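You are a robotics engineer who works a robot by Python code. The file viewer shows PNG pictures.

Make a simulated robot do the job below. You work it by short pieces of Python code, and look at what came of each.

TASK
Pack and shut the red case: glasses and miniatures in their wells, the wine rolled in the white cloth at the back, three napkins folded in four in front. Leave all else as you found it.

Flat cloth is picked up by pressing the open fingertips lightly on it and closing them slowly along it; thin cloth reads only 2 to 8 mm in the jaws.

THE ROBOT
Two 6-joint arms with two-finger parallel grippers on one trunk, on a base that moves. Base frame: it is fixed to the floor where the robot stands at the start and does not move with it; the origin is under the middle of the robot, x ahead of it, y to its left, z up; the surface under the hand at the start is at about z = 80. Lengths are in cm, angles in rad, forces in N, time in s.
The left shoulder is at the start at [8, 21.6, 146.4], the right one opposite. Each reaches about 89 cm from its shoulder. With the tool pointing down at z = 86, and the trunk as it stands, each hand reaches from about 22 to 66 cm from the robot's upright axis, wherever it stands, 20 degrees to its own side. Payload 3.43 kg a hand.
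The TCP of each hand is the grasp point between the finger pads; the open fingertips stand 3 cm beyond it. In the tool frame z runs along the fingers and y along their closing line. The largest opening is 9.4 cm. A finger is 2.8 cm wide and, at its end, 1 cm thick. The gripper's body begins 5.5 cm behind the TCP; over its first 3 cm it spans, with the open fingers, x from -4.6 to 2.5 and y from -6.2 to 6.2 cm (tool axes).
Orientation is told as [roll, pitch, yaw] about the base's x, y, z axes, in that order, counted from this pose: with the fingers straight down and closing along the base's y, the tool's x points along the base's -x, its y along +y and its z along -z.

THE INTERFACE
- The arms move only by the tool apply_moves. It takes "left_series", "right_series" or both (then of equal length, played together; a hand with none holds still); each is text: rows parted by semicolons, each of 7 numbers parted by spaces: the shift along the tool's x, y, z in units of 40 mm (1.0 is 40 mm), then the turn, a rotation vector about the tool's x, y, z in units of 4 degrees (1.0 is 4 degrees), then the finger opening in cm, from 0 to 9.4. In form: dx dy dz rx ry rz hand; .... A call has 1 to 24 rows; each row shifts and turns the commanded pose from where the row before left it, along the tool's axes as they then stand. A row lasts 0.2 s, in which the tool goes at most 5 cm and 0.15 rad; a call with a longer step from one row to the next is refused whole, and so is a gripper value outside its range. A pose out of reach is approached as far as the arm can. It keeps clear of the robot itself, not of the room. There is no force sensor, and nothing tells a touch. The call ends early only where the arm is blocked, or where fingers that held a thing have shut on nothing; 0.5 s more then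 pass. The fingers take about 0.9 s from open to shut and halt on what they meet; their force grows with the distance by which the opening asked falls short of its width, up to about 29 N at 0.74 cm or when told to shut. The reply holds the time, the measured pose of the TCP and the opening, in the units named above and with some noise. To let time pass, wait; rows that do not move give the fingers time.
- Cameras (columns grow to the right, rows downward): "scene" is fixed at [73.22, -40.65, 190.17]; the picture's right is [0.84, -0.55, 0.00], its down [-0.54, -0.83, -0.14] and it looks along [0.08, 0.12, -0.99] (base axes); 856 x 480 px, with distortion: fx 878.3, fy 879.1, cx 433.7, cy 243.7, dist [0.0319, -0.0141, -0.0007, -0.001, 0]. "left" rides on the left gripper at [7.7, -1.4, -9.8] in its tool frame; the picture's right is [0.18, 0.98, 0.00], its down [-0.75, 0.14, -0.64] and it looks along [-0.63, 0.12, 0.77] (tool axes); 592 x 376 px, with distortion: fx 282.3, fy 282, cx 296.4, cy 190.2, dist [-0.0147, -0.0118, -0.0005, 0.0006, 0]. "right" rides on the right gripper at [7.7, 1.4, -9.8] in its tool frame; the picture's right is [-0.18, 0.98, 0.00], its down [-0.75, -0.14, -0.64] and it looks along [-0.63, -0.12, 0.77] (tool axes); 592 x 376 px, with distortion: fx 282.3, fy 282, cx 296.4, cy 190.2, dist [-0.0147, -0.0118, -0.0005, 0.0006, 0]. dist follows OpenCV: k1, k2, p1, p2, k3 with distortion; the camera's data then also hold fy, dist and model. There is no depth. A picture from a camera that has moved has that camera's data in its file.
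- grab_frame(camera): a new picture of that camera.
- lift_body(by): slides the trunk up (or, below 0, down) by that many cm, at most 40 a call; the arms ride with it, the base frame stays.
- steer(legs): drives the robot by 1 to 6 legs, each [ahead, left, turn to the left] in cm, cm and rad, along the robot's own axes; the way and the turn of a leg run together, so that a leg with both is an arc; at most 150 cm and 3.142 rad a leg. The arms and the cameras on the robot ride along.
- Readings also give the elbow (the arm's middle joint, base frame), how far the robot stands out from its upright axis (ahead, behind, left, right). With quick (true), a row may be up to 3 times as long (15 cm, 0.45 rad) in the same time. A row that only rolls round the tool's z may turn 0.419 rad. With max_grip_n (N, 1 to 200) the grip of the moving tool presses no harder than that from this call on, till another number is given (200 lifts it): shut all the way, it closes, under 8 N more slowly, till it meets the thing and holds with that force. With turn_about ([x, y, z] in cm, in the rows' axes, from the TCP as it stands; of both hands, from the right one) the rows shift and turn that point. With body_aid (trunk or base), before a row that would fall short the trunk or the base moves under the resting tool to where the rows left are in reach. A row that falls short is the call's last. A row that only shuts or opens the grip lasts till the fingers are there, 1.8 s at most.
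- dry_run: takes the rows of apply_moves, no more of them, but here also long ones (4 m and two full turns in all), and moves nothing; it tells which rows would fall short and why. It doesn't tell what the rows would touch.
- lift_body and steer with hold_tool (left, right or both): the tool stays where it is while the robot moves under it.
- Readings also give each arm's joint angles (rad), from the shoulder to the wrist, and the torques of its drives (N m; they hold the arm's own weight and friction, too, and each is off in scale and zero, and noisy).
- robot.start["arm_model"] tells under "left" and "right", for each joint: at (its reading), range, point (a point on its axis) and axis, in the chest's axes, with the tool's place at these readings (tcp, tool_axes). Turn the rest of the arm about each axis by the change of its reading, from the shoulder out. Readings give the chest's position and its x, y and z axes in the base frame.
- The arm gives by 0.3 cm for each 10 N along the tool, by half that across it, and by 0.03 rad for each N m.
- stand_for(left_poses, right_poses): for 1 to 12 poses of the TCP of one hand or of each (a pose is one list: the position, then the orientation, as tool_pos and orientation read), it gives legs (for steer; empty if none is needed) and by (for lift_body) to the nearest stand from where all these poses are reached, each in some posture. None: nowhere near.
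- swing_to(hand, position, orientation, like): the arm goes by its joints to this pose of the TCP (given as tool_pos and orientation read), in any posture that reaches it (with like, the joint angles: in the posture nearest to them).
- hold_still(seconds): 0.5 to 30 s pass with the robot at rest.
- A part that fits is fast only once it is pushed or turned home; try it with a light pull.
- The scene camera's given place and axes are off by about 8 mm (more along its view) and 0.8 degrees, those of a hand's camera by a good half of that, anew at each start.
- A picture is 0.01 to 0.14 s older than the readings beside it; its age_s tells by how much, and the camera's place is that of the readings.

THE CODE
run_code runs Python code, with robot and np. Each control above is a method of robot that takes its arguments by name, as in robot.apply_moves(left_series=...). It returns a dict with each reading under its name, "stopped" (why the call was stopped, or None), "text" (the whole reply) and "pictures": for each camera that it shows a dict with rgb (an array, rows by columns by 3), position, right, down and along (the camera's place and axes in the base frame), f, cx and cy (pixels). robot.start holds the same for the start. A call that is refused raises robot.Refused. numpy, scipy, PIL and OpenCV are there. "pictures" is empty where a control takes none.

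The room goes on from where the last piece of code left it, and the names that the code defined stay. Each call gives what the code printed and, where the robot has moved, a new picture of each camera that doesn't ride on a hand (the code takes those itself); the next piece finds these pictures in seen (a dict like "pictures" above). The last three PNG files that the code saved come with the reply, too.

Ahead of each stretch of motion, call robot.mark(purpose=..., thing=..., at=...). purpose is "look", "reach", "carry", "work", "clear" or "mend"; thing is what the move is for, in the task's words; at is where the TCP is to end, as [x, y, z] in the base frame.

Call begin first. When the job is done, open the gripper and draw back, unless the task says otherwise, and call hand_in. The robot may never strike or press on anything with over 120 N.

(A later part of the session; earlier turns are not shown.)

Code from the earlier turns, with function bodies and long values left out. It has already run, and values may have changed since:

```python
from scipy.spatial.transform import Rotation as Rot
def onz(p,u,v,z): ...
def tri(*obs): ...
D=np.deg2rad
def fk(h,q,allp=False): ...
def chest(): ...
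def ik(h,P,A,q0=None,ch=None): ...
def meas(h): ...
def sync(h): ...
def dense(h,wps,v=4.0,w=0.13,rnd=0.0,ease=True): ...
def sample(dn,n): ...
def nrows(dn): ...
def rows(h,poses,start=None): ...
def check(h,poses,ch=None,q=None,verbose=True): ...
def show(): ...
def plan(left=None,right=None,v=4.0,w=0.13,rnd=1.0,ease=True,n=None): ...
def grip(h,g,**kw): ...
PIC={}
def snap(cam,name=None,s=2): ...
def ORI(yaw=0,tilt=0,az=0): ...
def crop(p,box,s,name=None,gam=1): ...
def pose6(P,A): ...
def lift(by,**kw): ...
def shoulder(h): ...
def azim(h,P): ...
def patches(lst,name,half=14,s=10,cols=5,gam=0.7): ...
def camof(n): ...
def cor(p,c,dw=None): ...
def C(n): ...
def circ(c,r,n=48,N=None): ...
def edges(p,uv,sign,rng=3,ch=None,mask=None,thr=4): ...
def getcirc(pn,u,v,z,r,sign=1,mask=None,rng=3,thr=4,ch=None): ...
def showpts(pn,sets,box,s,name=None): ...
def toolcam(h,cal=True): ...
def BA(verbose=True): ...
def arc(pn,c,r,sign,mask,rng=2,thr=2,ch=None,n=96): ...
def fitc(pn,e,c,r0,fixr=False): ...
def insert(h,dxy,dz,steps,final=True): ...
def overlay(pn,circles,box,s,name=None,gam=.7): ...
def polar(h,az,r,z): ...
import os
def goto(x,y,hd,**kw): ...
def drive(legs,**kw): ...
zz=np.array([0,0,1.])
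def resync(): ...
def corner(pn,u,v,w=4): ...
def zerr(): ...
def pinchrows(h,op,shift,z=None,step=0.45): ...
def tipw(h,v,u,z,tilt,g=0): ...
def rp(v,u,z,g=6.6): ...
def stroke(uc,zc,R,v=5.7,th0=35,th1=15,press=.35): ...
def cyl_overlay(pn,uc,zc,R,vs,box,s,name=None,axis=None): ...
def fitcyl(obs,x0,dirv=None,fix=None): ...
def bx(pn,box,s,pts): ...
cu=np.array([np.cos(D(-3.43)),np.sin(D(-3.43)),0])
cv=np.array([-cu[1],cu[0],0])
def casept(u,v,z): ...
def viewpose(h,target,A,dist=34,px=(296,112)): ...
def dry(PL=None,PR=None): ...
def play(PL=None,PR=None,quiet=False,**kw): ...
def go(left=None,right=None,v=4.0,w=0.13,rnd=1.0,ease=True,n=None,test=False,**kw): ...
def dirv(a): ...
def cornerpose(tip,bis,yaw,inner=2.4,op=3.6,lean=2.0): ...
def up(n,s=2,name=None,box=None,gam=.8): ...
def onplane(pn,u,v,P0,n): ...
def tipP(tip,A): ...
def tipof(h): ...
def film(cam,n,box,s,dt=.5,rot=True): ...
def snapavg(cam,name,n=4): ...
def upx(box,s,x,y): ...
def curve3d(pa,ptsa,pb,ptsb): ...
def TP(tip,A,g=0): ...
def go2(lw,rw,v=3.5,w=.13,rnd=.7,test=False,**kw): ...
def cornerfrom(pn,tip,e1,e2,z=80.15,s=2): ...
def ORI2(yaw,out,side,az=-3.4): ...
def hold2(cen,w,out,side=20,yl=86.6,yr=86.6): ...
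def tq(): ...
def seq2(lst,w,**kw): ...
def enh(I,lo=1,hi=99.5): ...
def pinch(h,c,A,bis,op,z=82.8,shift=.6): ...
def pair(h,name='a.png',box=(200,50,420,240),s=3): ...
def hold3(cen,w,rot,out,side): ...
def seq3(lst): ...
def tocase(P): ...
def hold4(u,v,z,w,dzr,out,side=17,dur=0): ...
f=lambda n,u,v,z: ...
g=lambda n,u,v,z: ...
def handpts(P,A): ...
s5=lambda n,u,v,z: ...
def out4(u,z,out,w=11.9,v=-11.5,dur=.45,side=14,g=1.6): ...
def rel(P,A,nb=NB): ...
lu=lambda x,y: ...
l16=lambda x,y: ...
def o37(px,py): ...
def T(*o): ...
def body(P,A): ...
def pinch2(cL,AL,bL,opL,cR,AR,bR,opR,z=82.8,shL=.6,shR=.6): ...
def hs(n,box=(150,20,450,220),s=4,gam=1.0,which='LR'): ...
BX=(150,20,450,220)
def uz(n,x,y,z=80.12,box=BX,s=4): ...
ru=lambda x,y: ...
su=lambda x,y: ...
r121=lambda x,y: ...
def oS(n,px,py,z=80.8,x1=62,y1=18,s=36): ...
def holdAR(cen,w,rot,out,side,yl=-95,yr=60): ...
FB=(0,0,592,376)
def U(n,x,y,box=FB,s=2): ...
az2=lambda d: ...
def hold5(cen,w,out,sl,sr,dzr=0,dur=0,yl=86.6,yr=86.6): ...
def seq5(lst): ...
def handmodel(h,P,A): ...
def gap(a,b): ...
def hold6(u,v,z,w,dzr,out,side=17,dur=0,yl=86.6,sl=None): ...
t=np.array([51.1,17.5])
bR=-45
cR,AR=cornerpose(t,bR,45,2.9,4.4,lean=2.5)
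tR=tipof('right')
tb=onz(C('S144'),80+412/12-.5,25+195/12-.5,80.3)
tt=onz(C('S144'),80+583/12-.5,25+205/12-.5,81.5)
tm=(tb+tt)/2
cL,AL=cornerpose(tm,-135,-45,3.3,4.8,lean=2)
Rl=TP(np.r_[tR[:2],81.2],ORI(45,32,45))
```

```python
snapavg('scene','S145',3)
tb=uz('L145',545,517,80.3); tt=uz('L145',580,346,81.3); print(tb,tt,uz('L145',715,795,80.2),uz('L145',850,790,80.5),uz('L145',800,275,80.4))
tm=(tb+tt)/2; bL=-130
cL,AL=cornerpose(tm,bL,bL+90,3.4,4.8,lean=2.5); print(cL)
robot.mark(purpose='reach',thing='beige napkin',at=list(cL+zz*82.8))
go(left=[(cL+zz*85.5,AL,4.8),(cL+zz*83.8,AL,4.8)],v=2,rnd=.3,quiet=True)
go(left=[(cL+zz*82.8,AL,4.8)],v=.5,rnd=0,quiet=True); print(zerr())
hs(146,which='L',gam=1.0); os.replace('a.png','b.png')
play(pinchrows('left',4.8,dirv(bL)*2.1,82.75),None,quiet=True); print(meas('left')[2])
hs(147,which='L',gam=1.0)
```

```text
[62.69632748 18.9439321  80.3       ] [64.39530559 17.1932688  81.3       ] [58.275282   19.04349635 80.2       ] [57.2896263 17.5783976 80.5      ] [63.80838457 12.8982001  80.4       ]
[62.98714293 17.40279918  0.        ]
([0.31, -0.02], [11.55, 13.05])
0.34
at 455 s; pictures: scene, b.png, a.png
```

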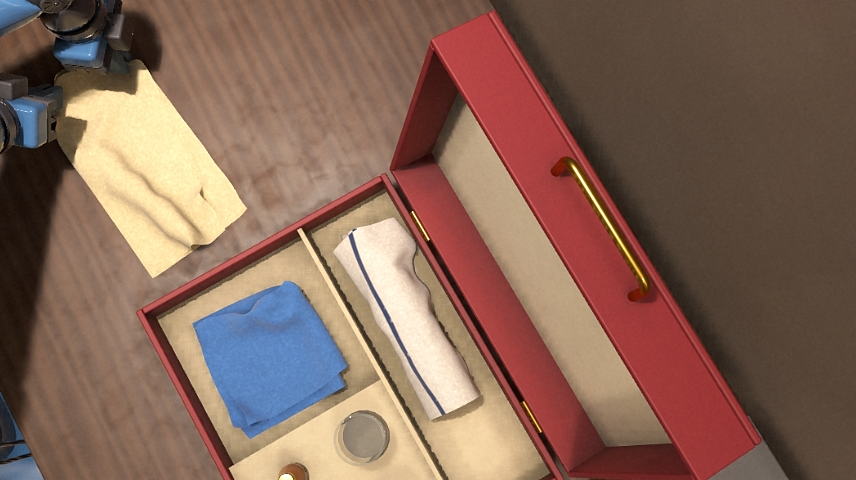

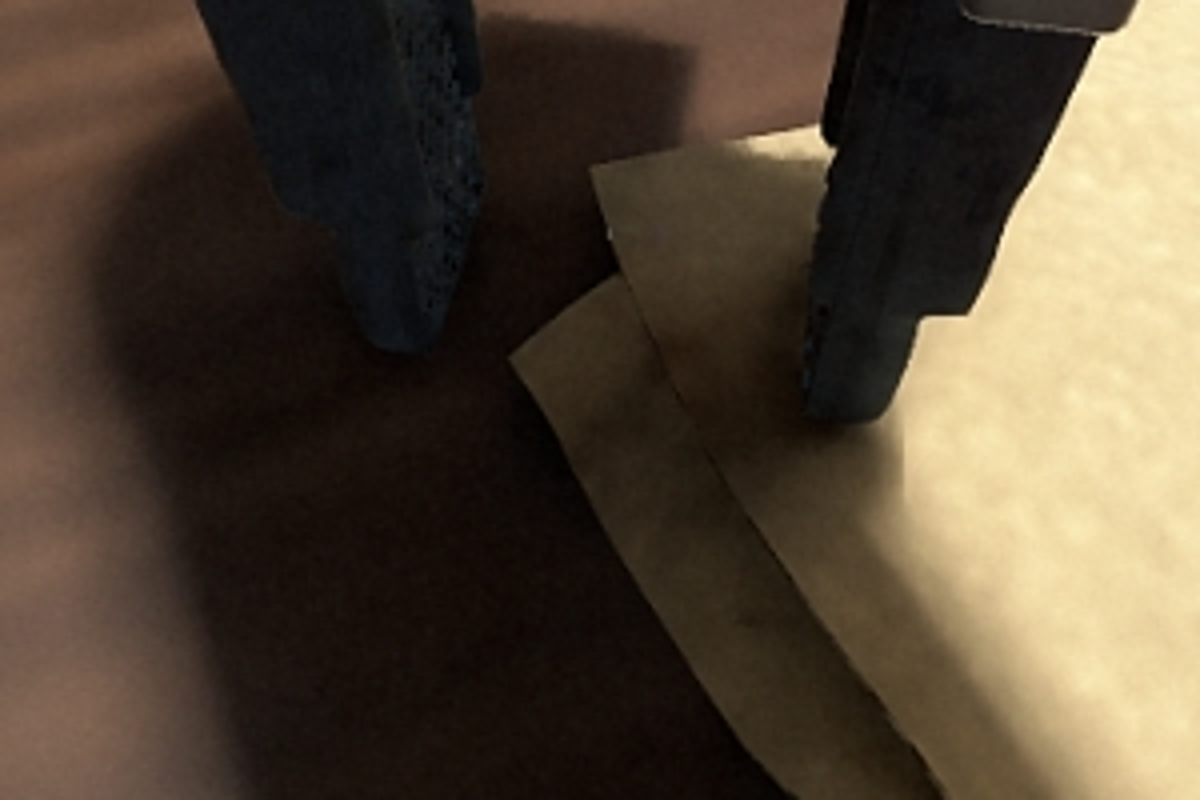

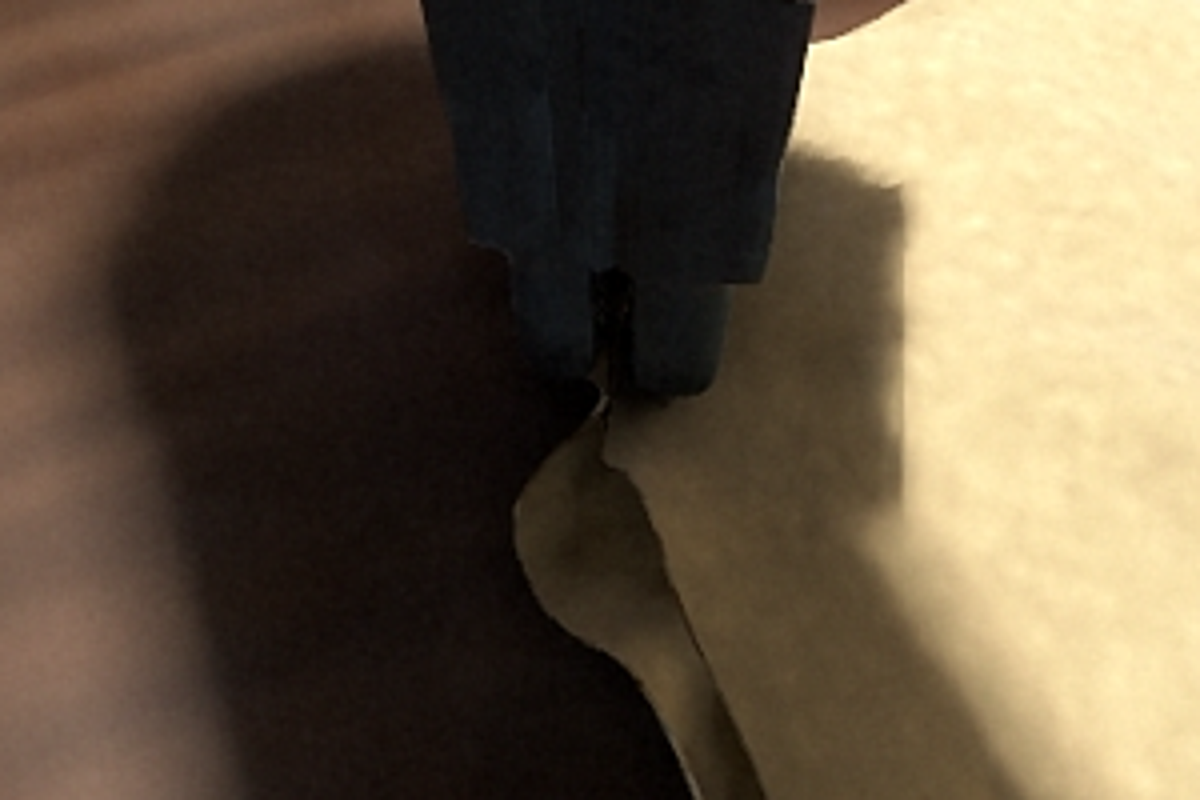

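```python
def holdG(cen,w,phi,out,sl,sr,dyl=0,dyr=0,dzr=0,dur=0):
    e=dirv(phi); cen=np.array(cen,float); res=[]
    for s,sd,dy in((1,sl,dyl),(-1,sr,dyr)):
        A=Rot.from_rotvec(-D(out)*cv).as_matrix()@Rot.from_rotvec(-s*D(sd)*dirv(phi-90)).as_matrix()@ORI(phi+dy)
        res.append(TP(cen+s*e*w/2+(zz*dzr+cu*dur if s<0 else 0),A))
    return res
def seqG(lst):
    r=[holdG(*a) for a in lst]; return [a[0] for a in r],[a[1] for a in r]
def gaps(L_,R_,**kw):
    dl=dense('left',L_,3.5,.13,.7); dr=dense('right',R_,3.5,.13,.7); T_=np.r_[0,np.cumsum(np.maximum(np.diff(dl[1]),np.diff(dr[1])))]
    dl=(dl[0],T_,.7,True); dr=(dr[0],T_,.7,True); n=nrows(dl); return [gap(a,b) for a,b in zip(sample(dl,n),sample(dr,n))]
print(tipof('left').round(1),tipof('right').round(1))
robot.mark(purpose='carry',thing='beige napkin',at=list(casept(3,-11,116)))
lift(4.2); resync()
up_=[((57.5,12,91),9.3,15,4,8,36,-35,25),((58,6,99),9.5,42,12,18,30,-20,10),((57,-4,109),9.7,70,27,26,22,-5,0),(casept(4,-11,113.5),9.9,86.6,35,28,18)]
L_,R_=seqG(up_); print(gaps(L_,R_)); print(go2(L_,R_,v=3.8,w=.14,test=True))
```

```text
[61.8 15.8 80.2] [52.8 16.2 81.2]
left [61.72 15.82 86.92] [ -2.4   0.1 -40. ] g 0.2 err [0. 0. 0.] 0.0 q [-0.033, 0.159, 0.0, 1.37, 0.033, -1.555, -0.616]
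right [51.73 15.13 87.84] [ -0.1 -31.7  44.8] g 0.24 err [0. 0. 0.] 0.0 q [-0.944, 0.127, 0.0, 1.344, -0.077, -0.922, 0.143]
t 455.9 base [12.4, -1.23, -0.05] chest [12.42, -1.3, 147.62] stopped None
[1.6, 2.6, 3.4, 3.4, 3.3, 3.3, 3.4, 3.6, 3.9, 3.9, 3.8, 3.7, 3.8, 3.9, 4.0, 3.9, 3.8, 3.8, 3.7, 3.7, 3.7, 3.7]
20 rows; tip distance [8.9 9.9] right hand would fall short: row 2, 3 (row 2: the arm would meet the robot's body; short by 1.2 cm and 0.052 rad; another posture of the arm reaches the last pose; with body_aid the robot looks for a place from which the rows are in reach)
False
at 456 s; pictures: scene
```

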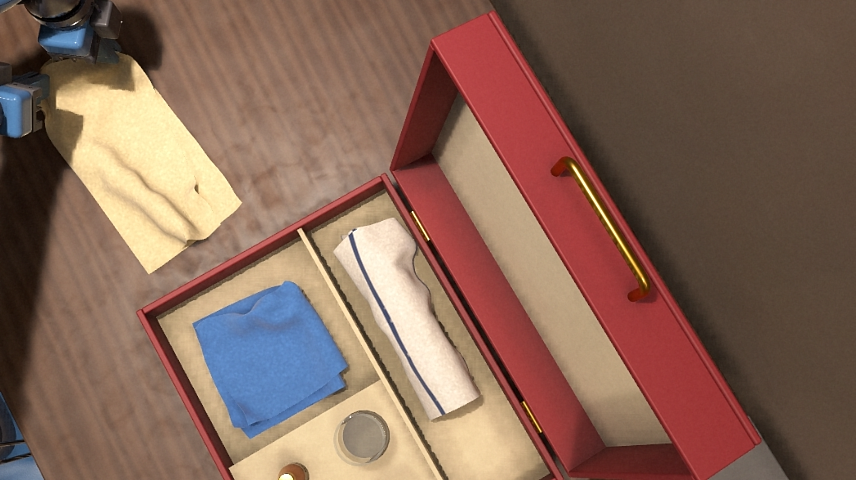

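```python
snapavg('left','L148',3); up('L148',4,'a.png',BX,gam=.7); snapavg('right','R148',3); up('R148',2,'b.png',FB,gam=1.0); snapavg('scene','S148',3); crop(PIC['S148'],(20,20,180,130),7,'c.png',gam=.8); show()
```

```text
left [61.72 15.82 86.92] [ -2.4   0.1 -40. ] g 0.2 err [0. 0. 0.] 0.0 q [-0.033, 0.159, 0.0, 1.37, 0.033, -1.555, -0.616]
right [51.73 15.13 87.84] [ -0.1 -31.7  44.8] g 0.24 err [0. 0. 0.] 0.0 q [-0.944, 0.127, 0.0, 1.344, -0.077, -0.922, 0.143]
t 455.9 base [12.4, -1.23, -0.05] chest [12.42, -1.3, 147.62] stopped None
at 456 s; pictures: a.png, b.png, c.png
```

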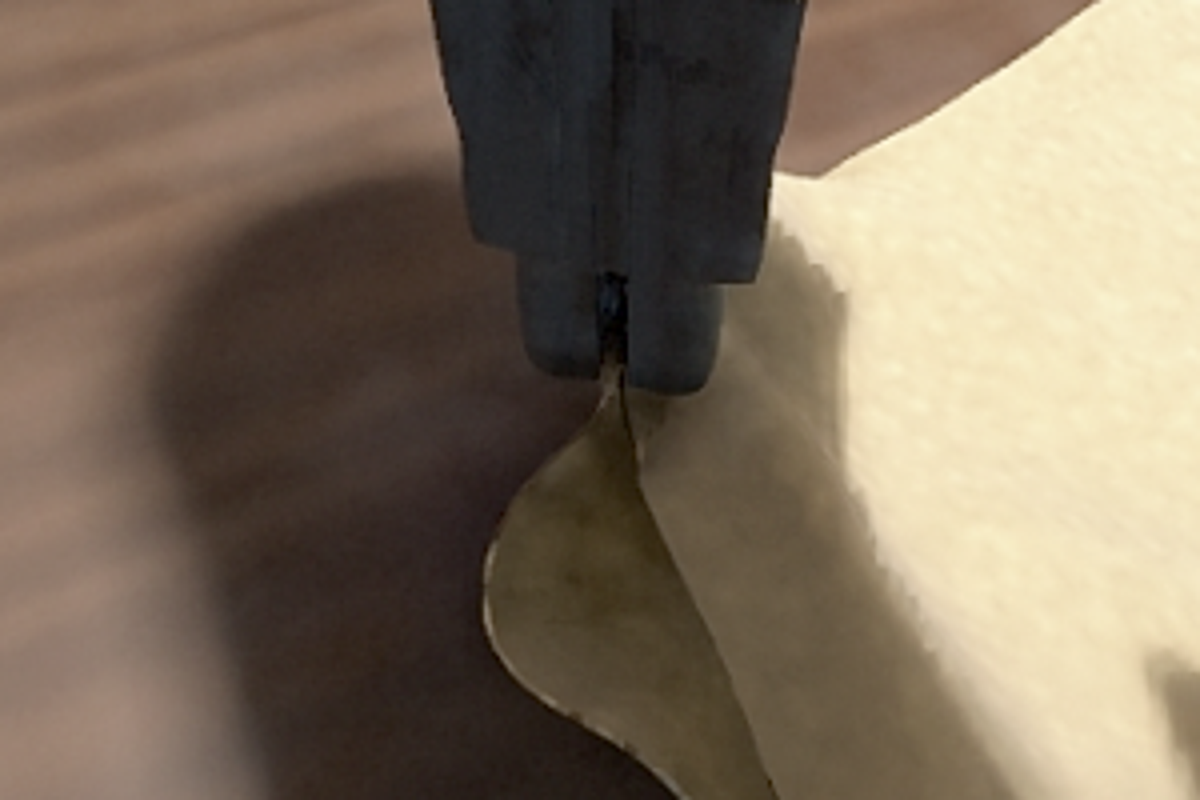

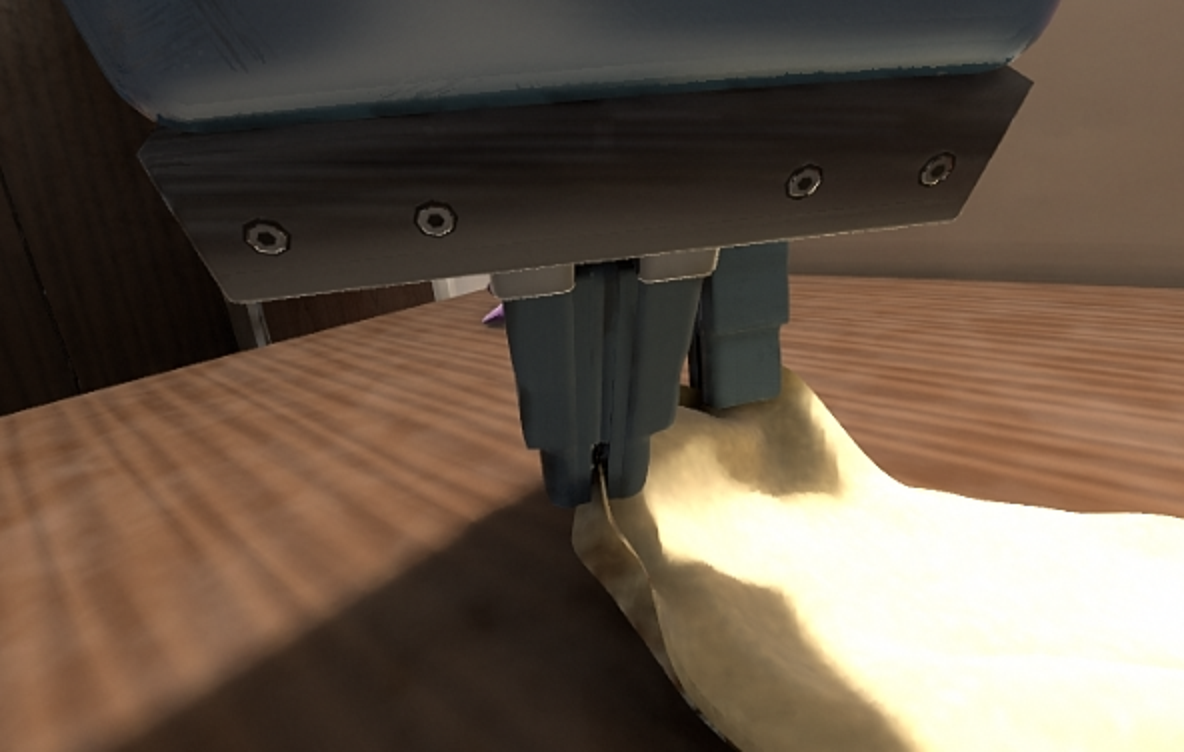

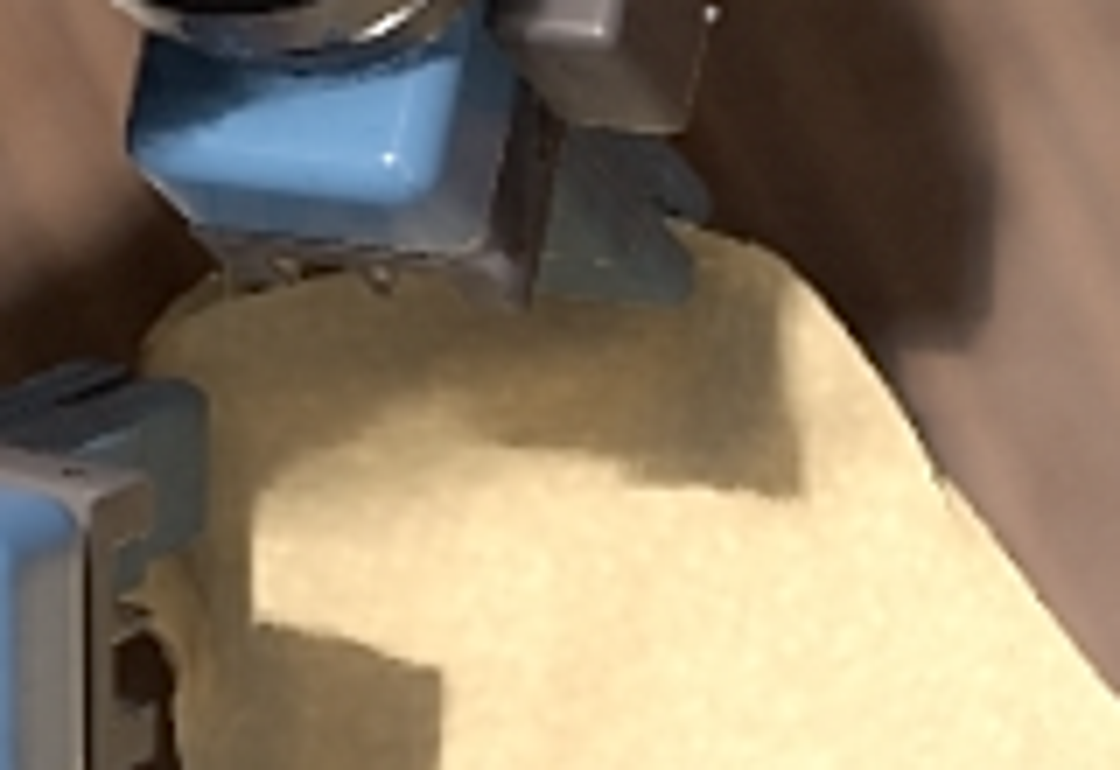

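```python
up_=[((61,10.5,91),9.3,15,3,8,36,-35,25),((61,4,99),9.5,42,12,18,30,-20,10),((58,-5,109),9.7,70,27,26,22,-5,0),(casept(5,-11,113.5),9.9,86.6,35,28,18)]
L_,R_=seqG(up_); print(gaps(L_,R_))
go2(L_,R_,v=3.8,w=.14)
snap('scene','S149',1); os.remove('S149.png'); crop(PIC['S149'],(40,200,360,480),4,'c.png',gam=.9); hs(149,FB,2,gam=.9)
```

```text
[1.6, 2.5, 3.4, 3.4, 3.3, 3.3, 3.4, 3.6, 3.9, 3.9, 3.8, 3.7, 3.8, 3.8, 4.0, 3.9, 3.8, 3.8, 3.7, 3.7, 3.7, 3.7]
20 rows; tip distance [8.9 9.9] every row is in reach
left [ 51.77 -19.34 115.66] [-38.6  22.9  69.8] g 0.18 err [-0.04 -0.13 -0.01] 0.007 q [-0.904, 0.148, 0.0, 2.14, -0.101, -1.527, 2.276]
right [ 51.12 -31.58 115.62] [-36.5 -15.1  97.5] g 0.24 err [ 0.15 -0.16 -0.22] 0.01 q [0.559, -0.099, 0.0, 2.477, 0.635, -1.932, -1.855]
t 460.4 base [12.39, -1.23, -0.05] chest [12.38, -1.35, 147.63] stopped None
at 462 s; pictures: scene, c.png, a.png, b.png
```

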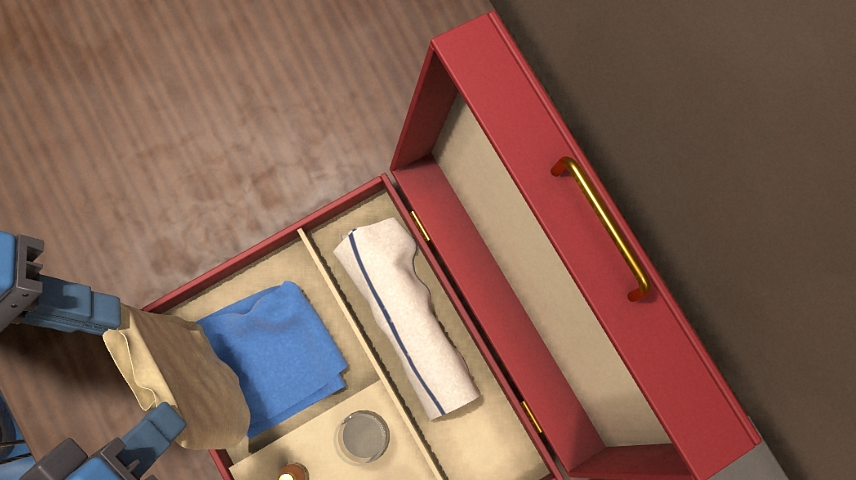

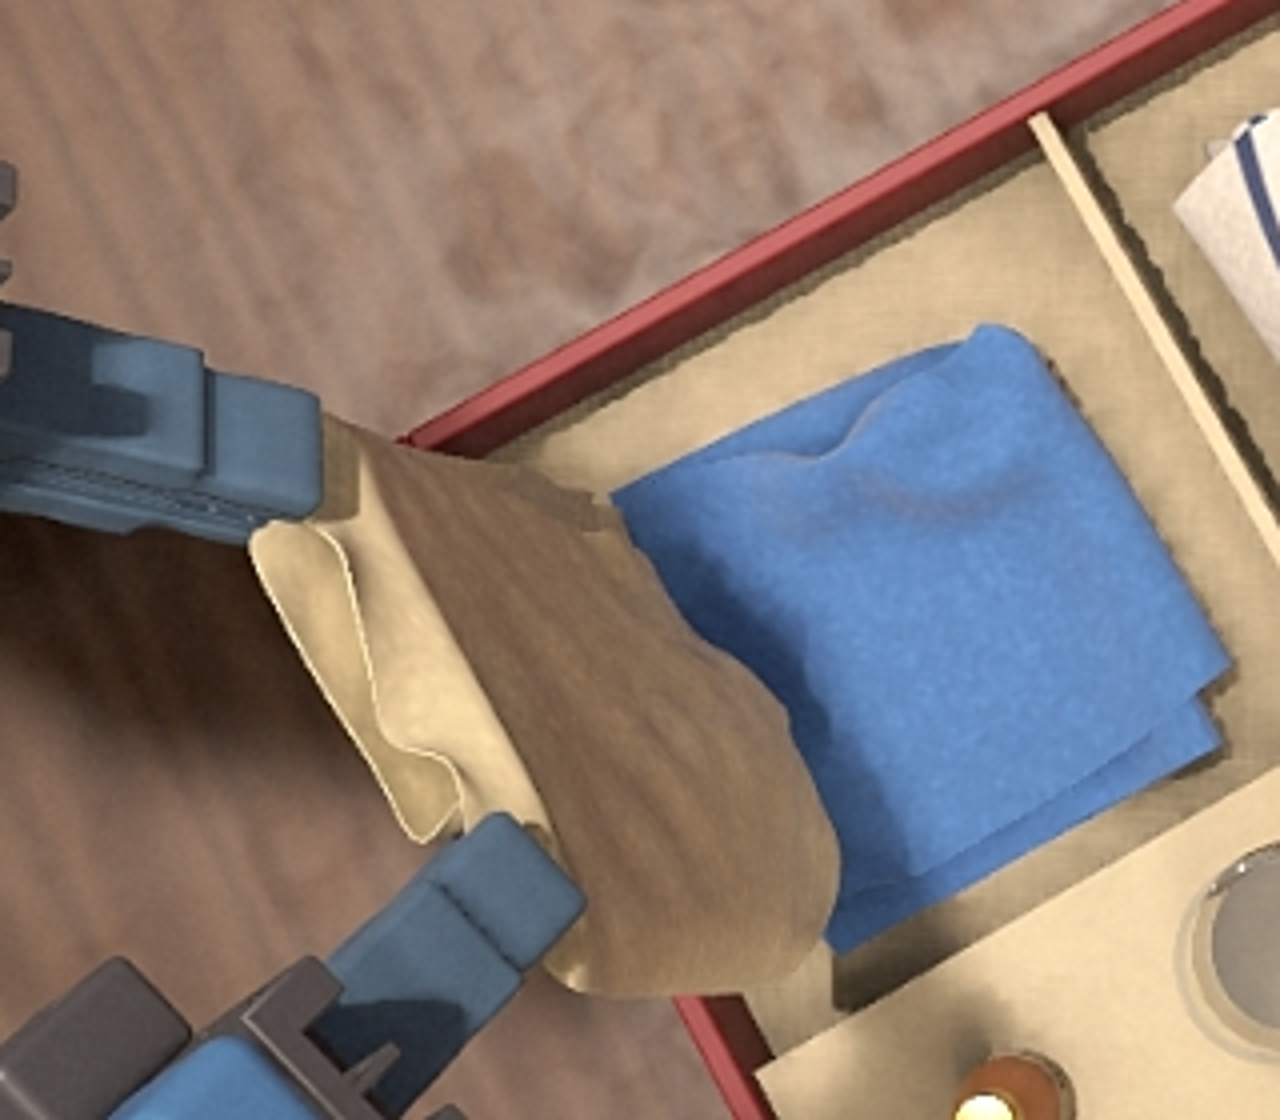

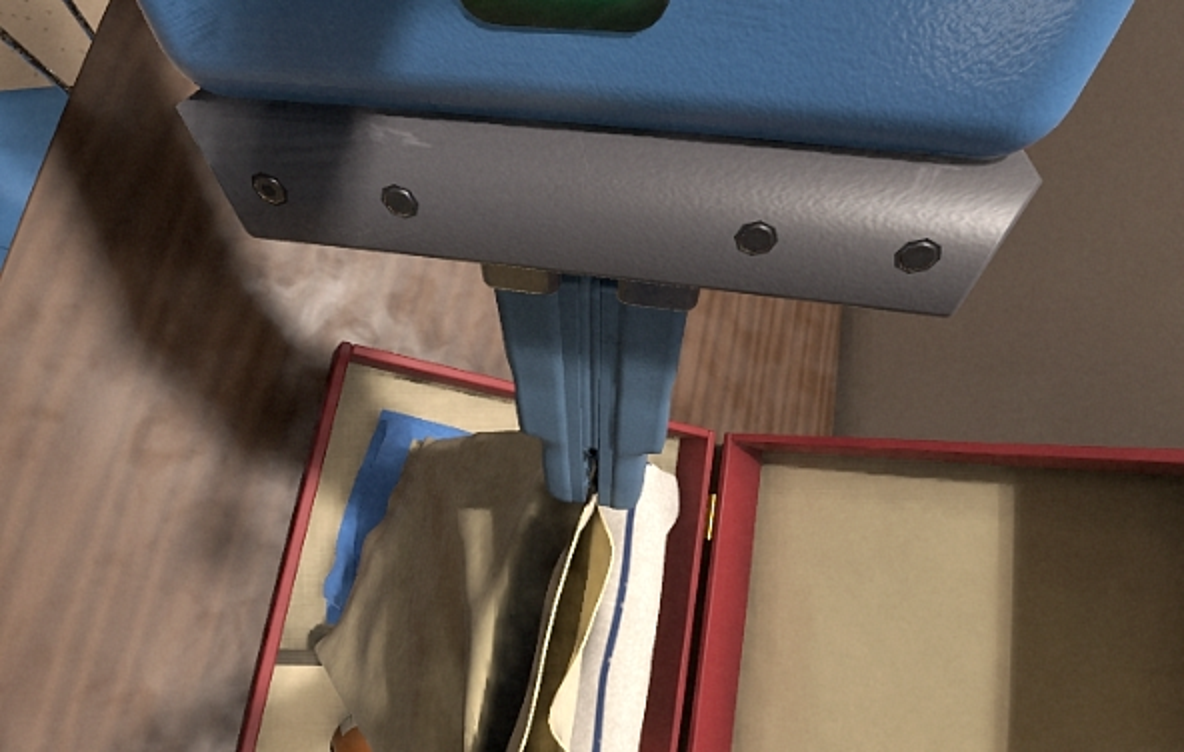

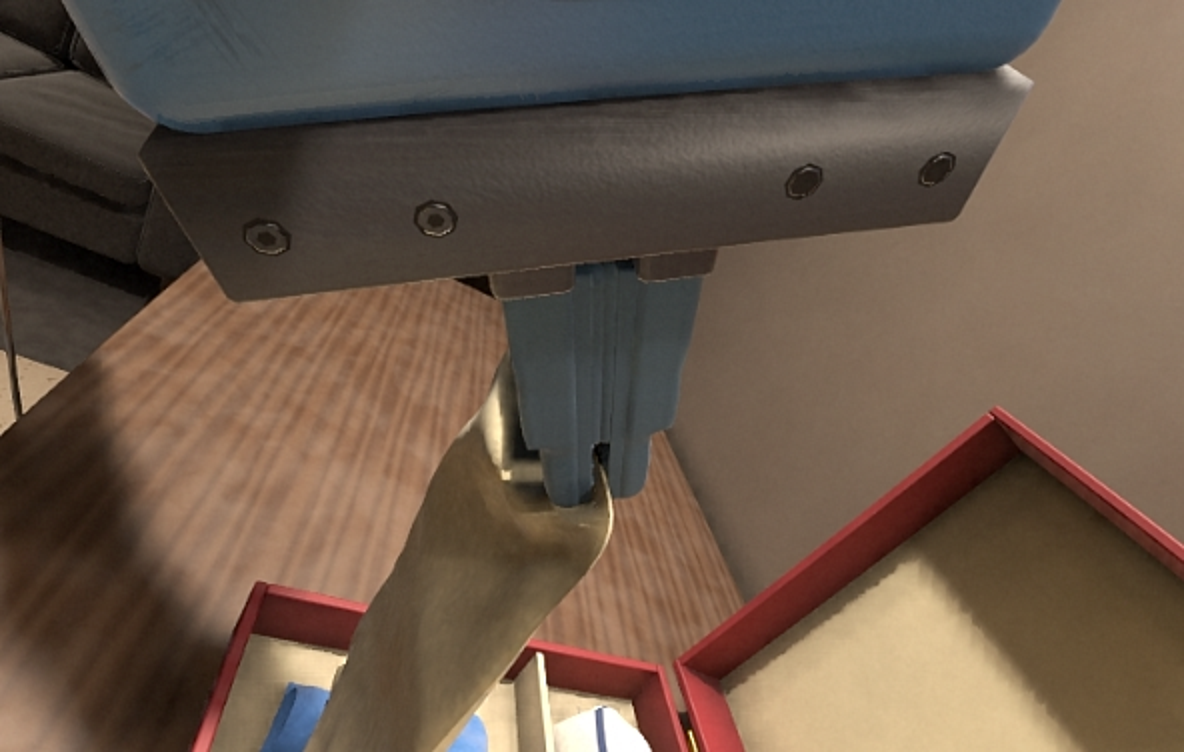

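```python
s4=lambda n,x,y:(C(n),40+x/4-.4,200+y/4-.4)
for a,b in(((420,440),(612,507)),((315,648),(828,935)),((375,530),(720,650))):
    X,e=tri(U('L149',*a),s4('S149',*b)); print(np.round(tocase(X),1),e)
def H(u,z,out,v=-11.3,w=9.9,sl=28,sr=18,dzr=0,dur=0): return (casept(u,v,z),w,86.6,out,sl,sr,0,0,dzr,dur)
lay=[H(2.5,110,31),H(3.5,106.6,28),H(9,105.2,25),H(15,101,18),H(21,95,11)]
fold=[H(21.5,92,10),H(17.5,92.3,13),H(13,90.6,20,sl=26,sr=16),H(9.2,87.5,26,sl=24,sr=15),H(7,84,30,sl=22,sr=15)]
L_,R_=seqG(lay+fold); print(min(gaps(L_,R_))); print(go2(L_,R_,v=4.5,w=.2,test=True))
def wallgap(h,w):
    pts=np.array([tocase(p) for p in handmodel(h,w[0],w[1])]); d=[]
    for (u0,u1,v0,v1,zt) in((0,.8,-42,0,85),(0,34,-.8,0,85),(0,21,-42,-22.4,83.85),(21.1,21.9,-42,0,85.3),(5.5,8.5,-27.7,-24.7,89.6),(13,19.5,-29.3,-22.9,89.2)):
        q=np.stack([np.maximum(0,np.maximum(u0-pts[:,0],pts[:,0]-u1)),np.maximum(0,np.maximum(v0-pts[:,1],pts[:,1]-v1)),np.maximum(0,pts[:,2]-zt)],1); d.append(round(float(np.linalg.norm(q,axis=1).min()),1))
    return d
for i in(-2,-1): print(wallgap('left',L_[i]),wallgap('right',R_[i]))
```

```text
[ 5.8 -5.8 88.9] [0.17, 0.17]
[  3.8 -19.7  84.1] [1.03, 1.03]
[  5.4 -11.3  86.1] [1.15, 1.15]
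1.5
13 rows; tip distance [9.9 9.9] every row is in reach
True
[5.3, 4.5, 16.4, 11.5, 17.9, 16.4] [6.6, 15.1, 6.0, 11.7, 5.2, 5.5]
[2.2, 2.2, 15.6, 13.0, 16.3, 16.9] [2.9, 14.1, 4.3, 13.1, 3.3, 6.6]
at 462 s; pictures: scene
```

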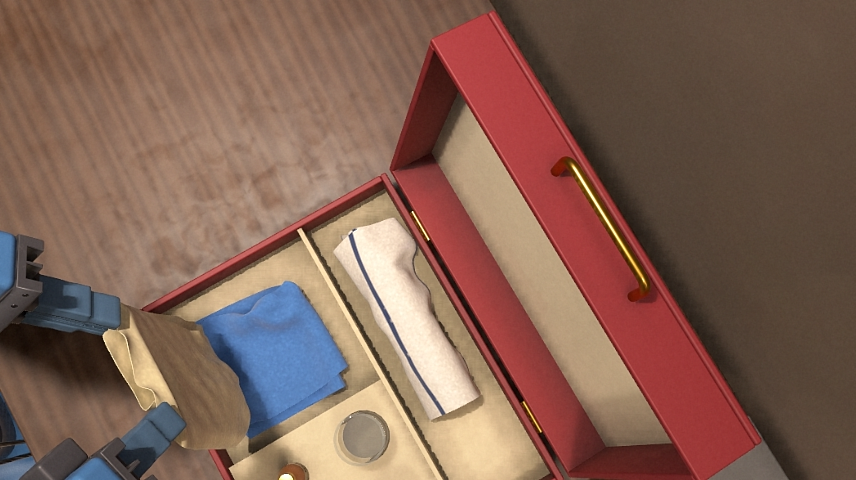

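```python
lay=[H(3.6,110,31,-10.7),H(4.6,107,28,-10.7),H(10,104.5,24,-10.8),H(17.5,99.8,17,-11),H(22.8,95,11,-11.2)]
L_,R_=seqG(lay); print(min(gaps(L_,R_)))
robot.mark(purpose='work',thing='beige napkin',at=list(casept(22,-11,98)))
go2(L_,R_,v=2.4,rnd=.5)
snapavg('scene','S150',2); crop(PIC['S150'],(140,220,400,450),5,'c.png',gam=1.1); hs(150,FB,2,gam=1.1)
```

```text
3.7
14 rows; tip distance [9.9 9.9] every row is in reach
left [ 70.55 -20.56  97.69] [-12.7  27.5  80.8] g 0.18 err [-0.03 -0.02  0.09] 0.005 q [-0.534, 0.609, 0.0, 0.932, 0.36, -1.15, 1.965]
right [ 69.95 -32.67  97.6 ] [-11.5 -17.8  90.5] g 0.24 err [ 0.13  0.08 -0.2 ] 0.007 q [0.272, 0.391, 0.0, 1.332, 0.356, -1.621, -1.833]
t 465.1 base [12.39, -1.23, -0.05] chest [12.31, -1.31, 147.63] stopped None
at 465 s; pictures: scene, c.png, a.png, b.png
```

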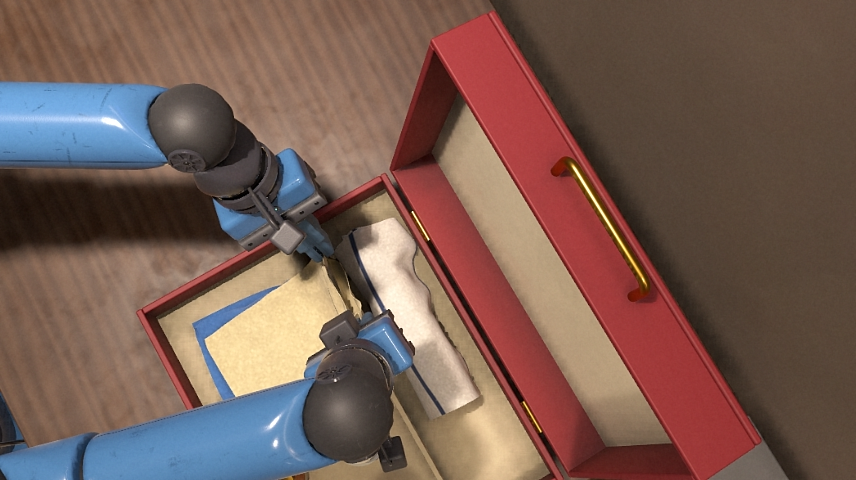

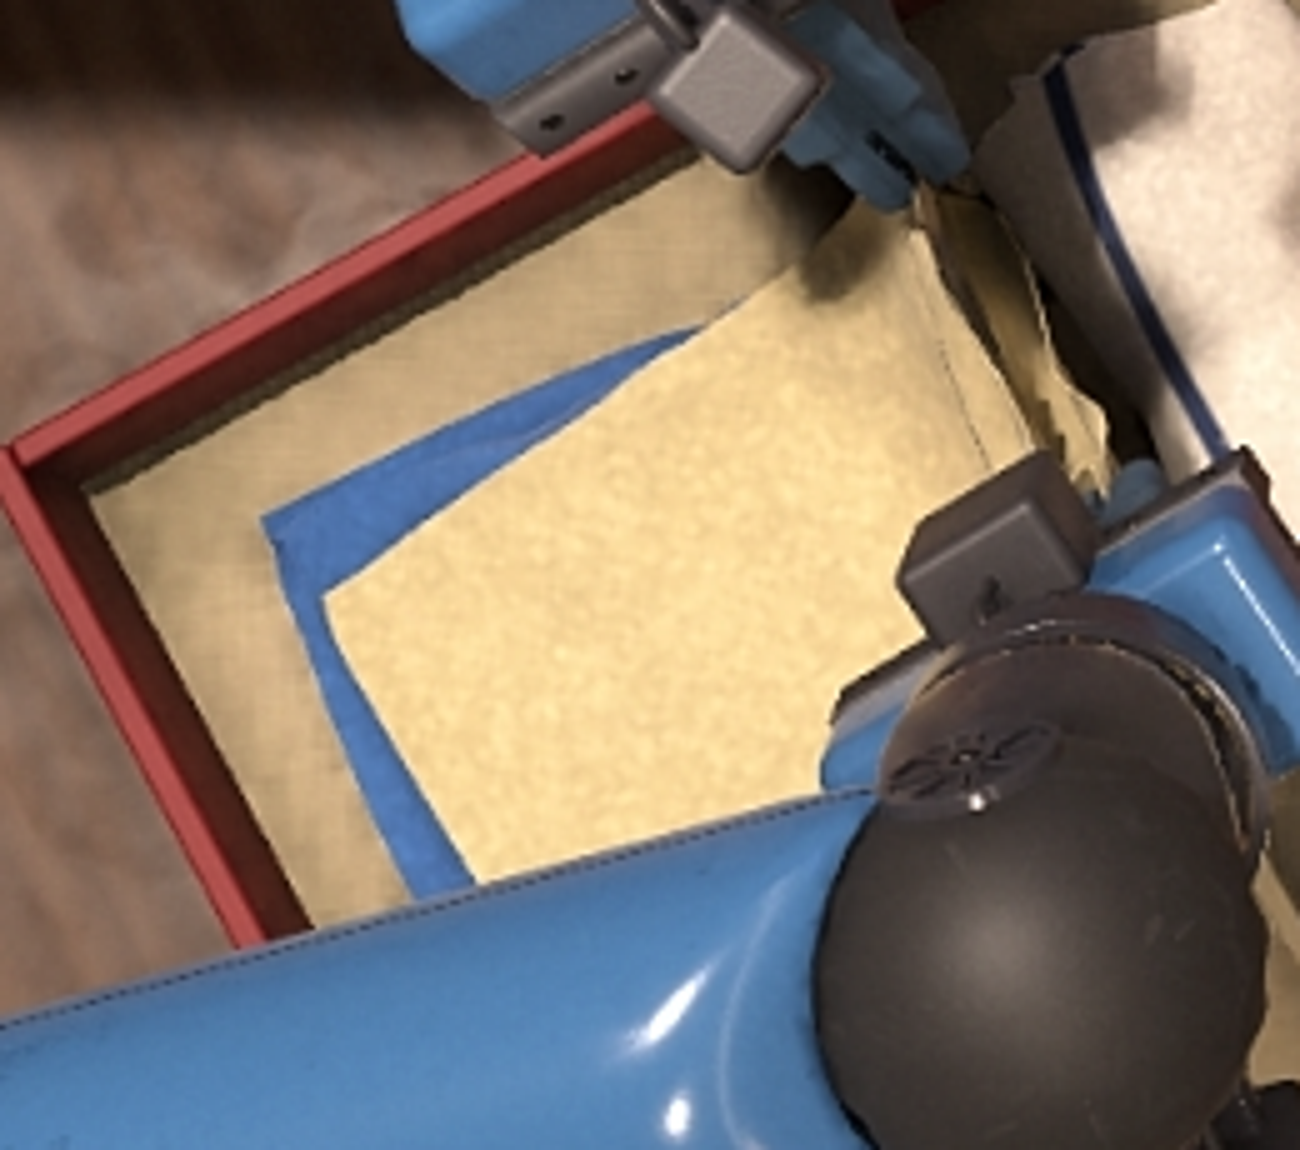

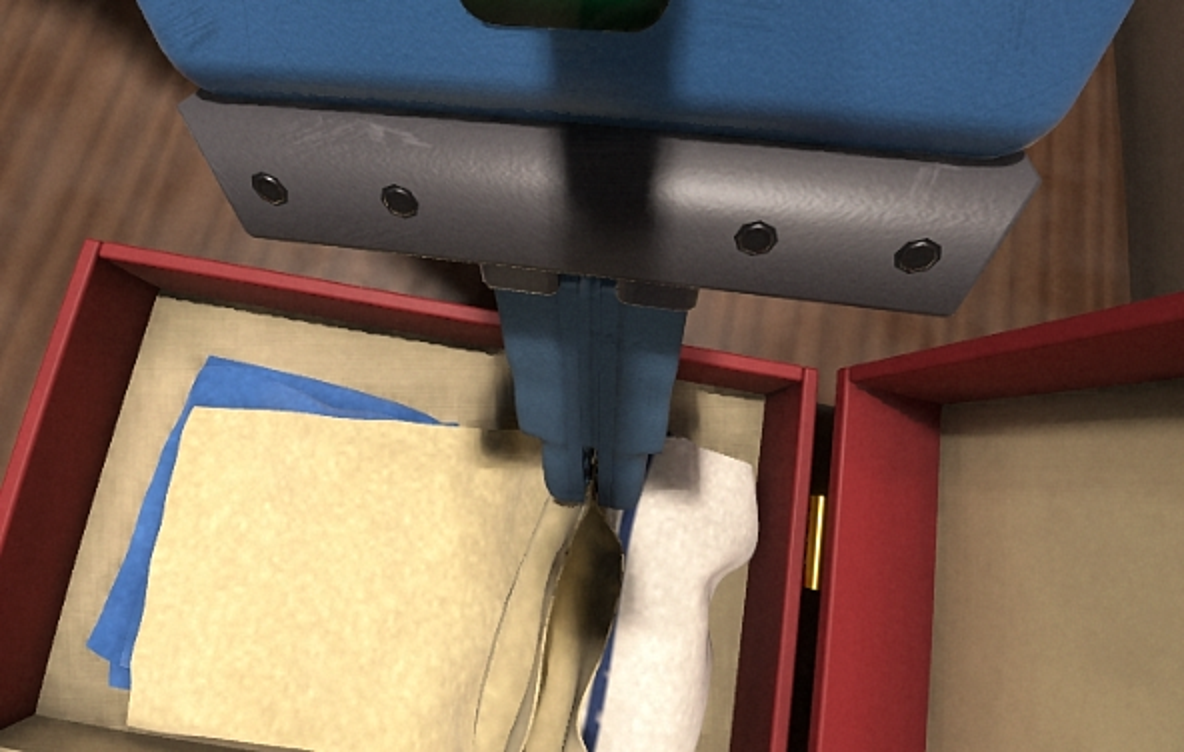

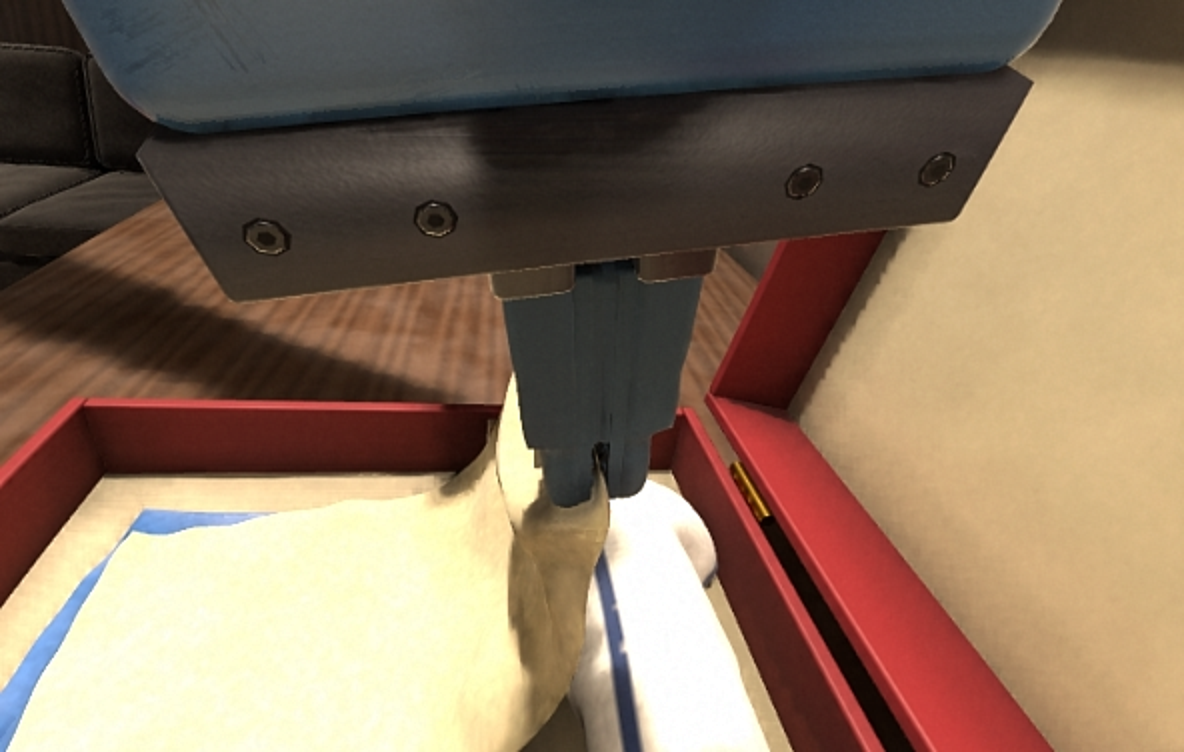

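```python
cl=tocase(onz(*U('L150',194,407),82.2)); cr=tocase(onz(*U('L150',127,724),81.5)); print(cl.round(1),cr.round(1), s5('S150',323,598,82.2))
vc=(cl[1]+cr[1])/2; print(vc)
fold=[H(23.2,92.3,10,-11.8),H(19,92.8,13,-12.3),H(14,91.3,19,-12.8,sl=27,sr=18),H(10.2,88.2,24,-13.1,sl=27,sr=17,dur=.3),H(8.3,85.0,28,-13.2,sl=27,sr=16,dur=.5)]
L_,R_=seqG(fold); print(min(gaps(L_,R_))); print(go2(L_,R_,v=4.5,w=.2,test=True))
for i in(-3,-2,-1): print(wallgap('left',L_[i]),wallgap('right',R_[i]))
```

```text
[ 4.9 -6.6 82.2] [  5.3 -20.8  81.5] [ 5.  -6.5 82.2]
-13.7
3.0
6 rows; tip distance [9.9 9.9] every row is in reach
True
[11.0, 8.3, 16.8, 9.5, 17.1, 15.3] [12.3, 18.0, 8.6, 9.8, 6.4, 4.5]
[5.9, 5.7, 15.0, 10.6, 16.2, 14.7] [7.5, 17.1, 5.5, 10.7, 4.2, 3.4]
[1.9, 1.9, 14.0, 11.7, 16.0, 14.9] [3.7, 16.3, 2.9, 11.5, 2.7, 4.3]
at 465 s; pictures: scene
```

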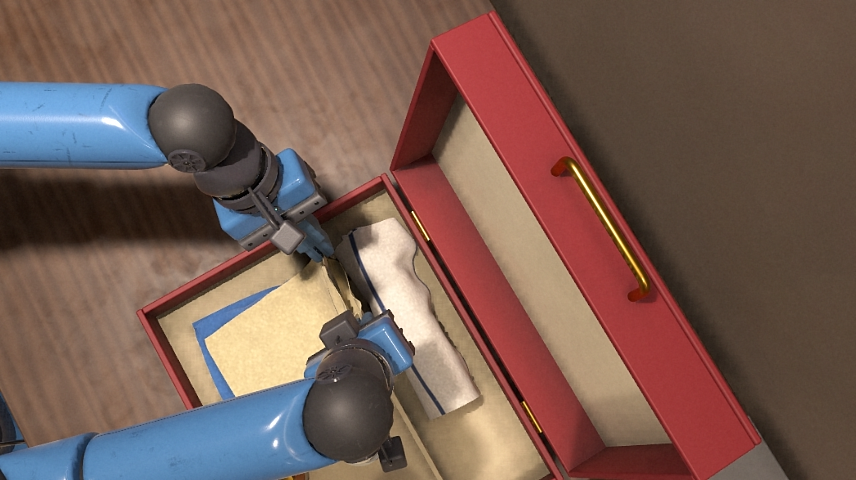

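```python
fold=[H(23.2,92.3,10,-11.8),H(19,92.8,13,-12.3),H(14,91.3,18,-12.8,sl=27,sr=18),H(9.8,88.2,22,-13.1,sl=26,sr=17,dur=.2),H(7.1,84.4,25,-13.2,sl=25,sr=16,dur=.4)]
L_,R_=seqG(fold); print(min(gaps(L_,R_)))
for i in(-2,-1): print(wallgap('left',L_[i]),wallgap('right',R_[i]))
assert min(wallgap('left',L_[-1])+wallgap('right',R_[-1]))>1.2
robot.mark(purpose='work',thing='beige napkin',at=list(casept(6,-13,87)))
go2(L_,R_,v=1.9,rnd=.5)
snapavg('scene','S151',2); crop(PIC['S151'],(140,220,400,450),5,'c.png',gam=1.1); hs(151,FB,2,gam=1.1)
```

```text
2.4
[6.2, 6.1, 15.1, 11.0, 16.2, 14.7] [7.7, 17.1, 5.5, 11.0, 4.2, 3.5]
[2.2, 2.2, 13.8, 12.7, 15.6, 15.1] [3.8, 16.3, 2.6, 12.5, 2.7, 5.2]
14 rows; tip distance [9.9 9.9] every row is in reach
left [ 54.13 -21.76  86.89] [-27.4  22.8  75.6] g 0.18 err [-0.01 -0.06  0.03] 0.006 q [-0.859, 0.19, 0.0, 1.21, -0.014, -0.787, 2.332]
right [ 53.95 -33.7   86.79] [-25.7 -14.8  93.7] g 0.24 err [ 0.19 -0.01 -0.22] 0.007 q [0.494, -0.124, 0.0, 1.604, 0.476, -1.264, -2.217]
t 468.4 base [12.4, -1.23, -0.05] chest [12.37, -1.33, 147.63] stopped None
at 468 s; pictures: scene, c.png, a.png, b.png
```

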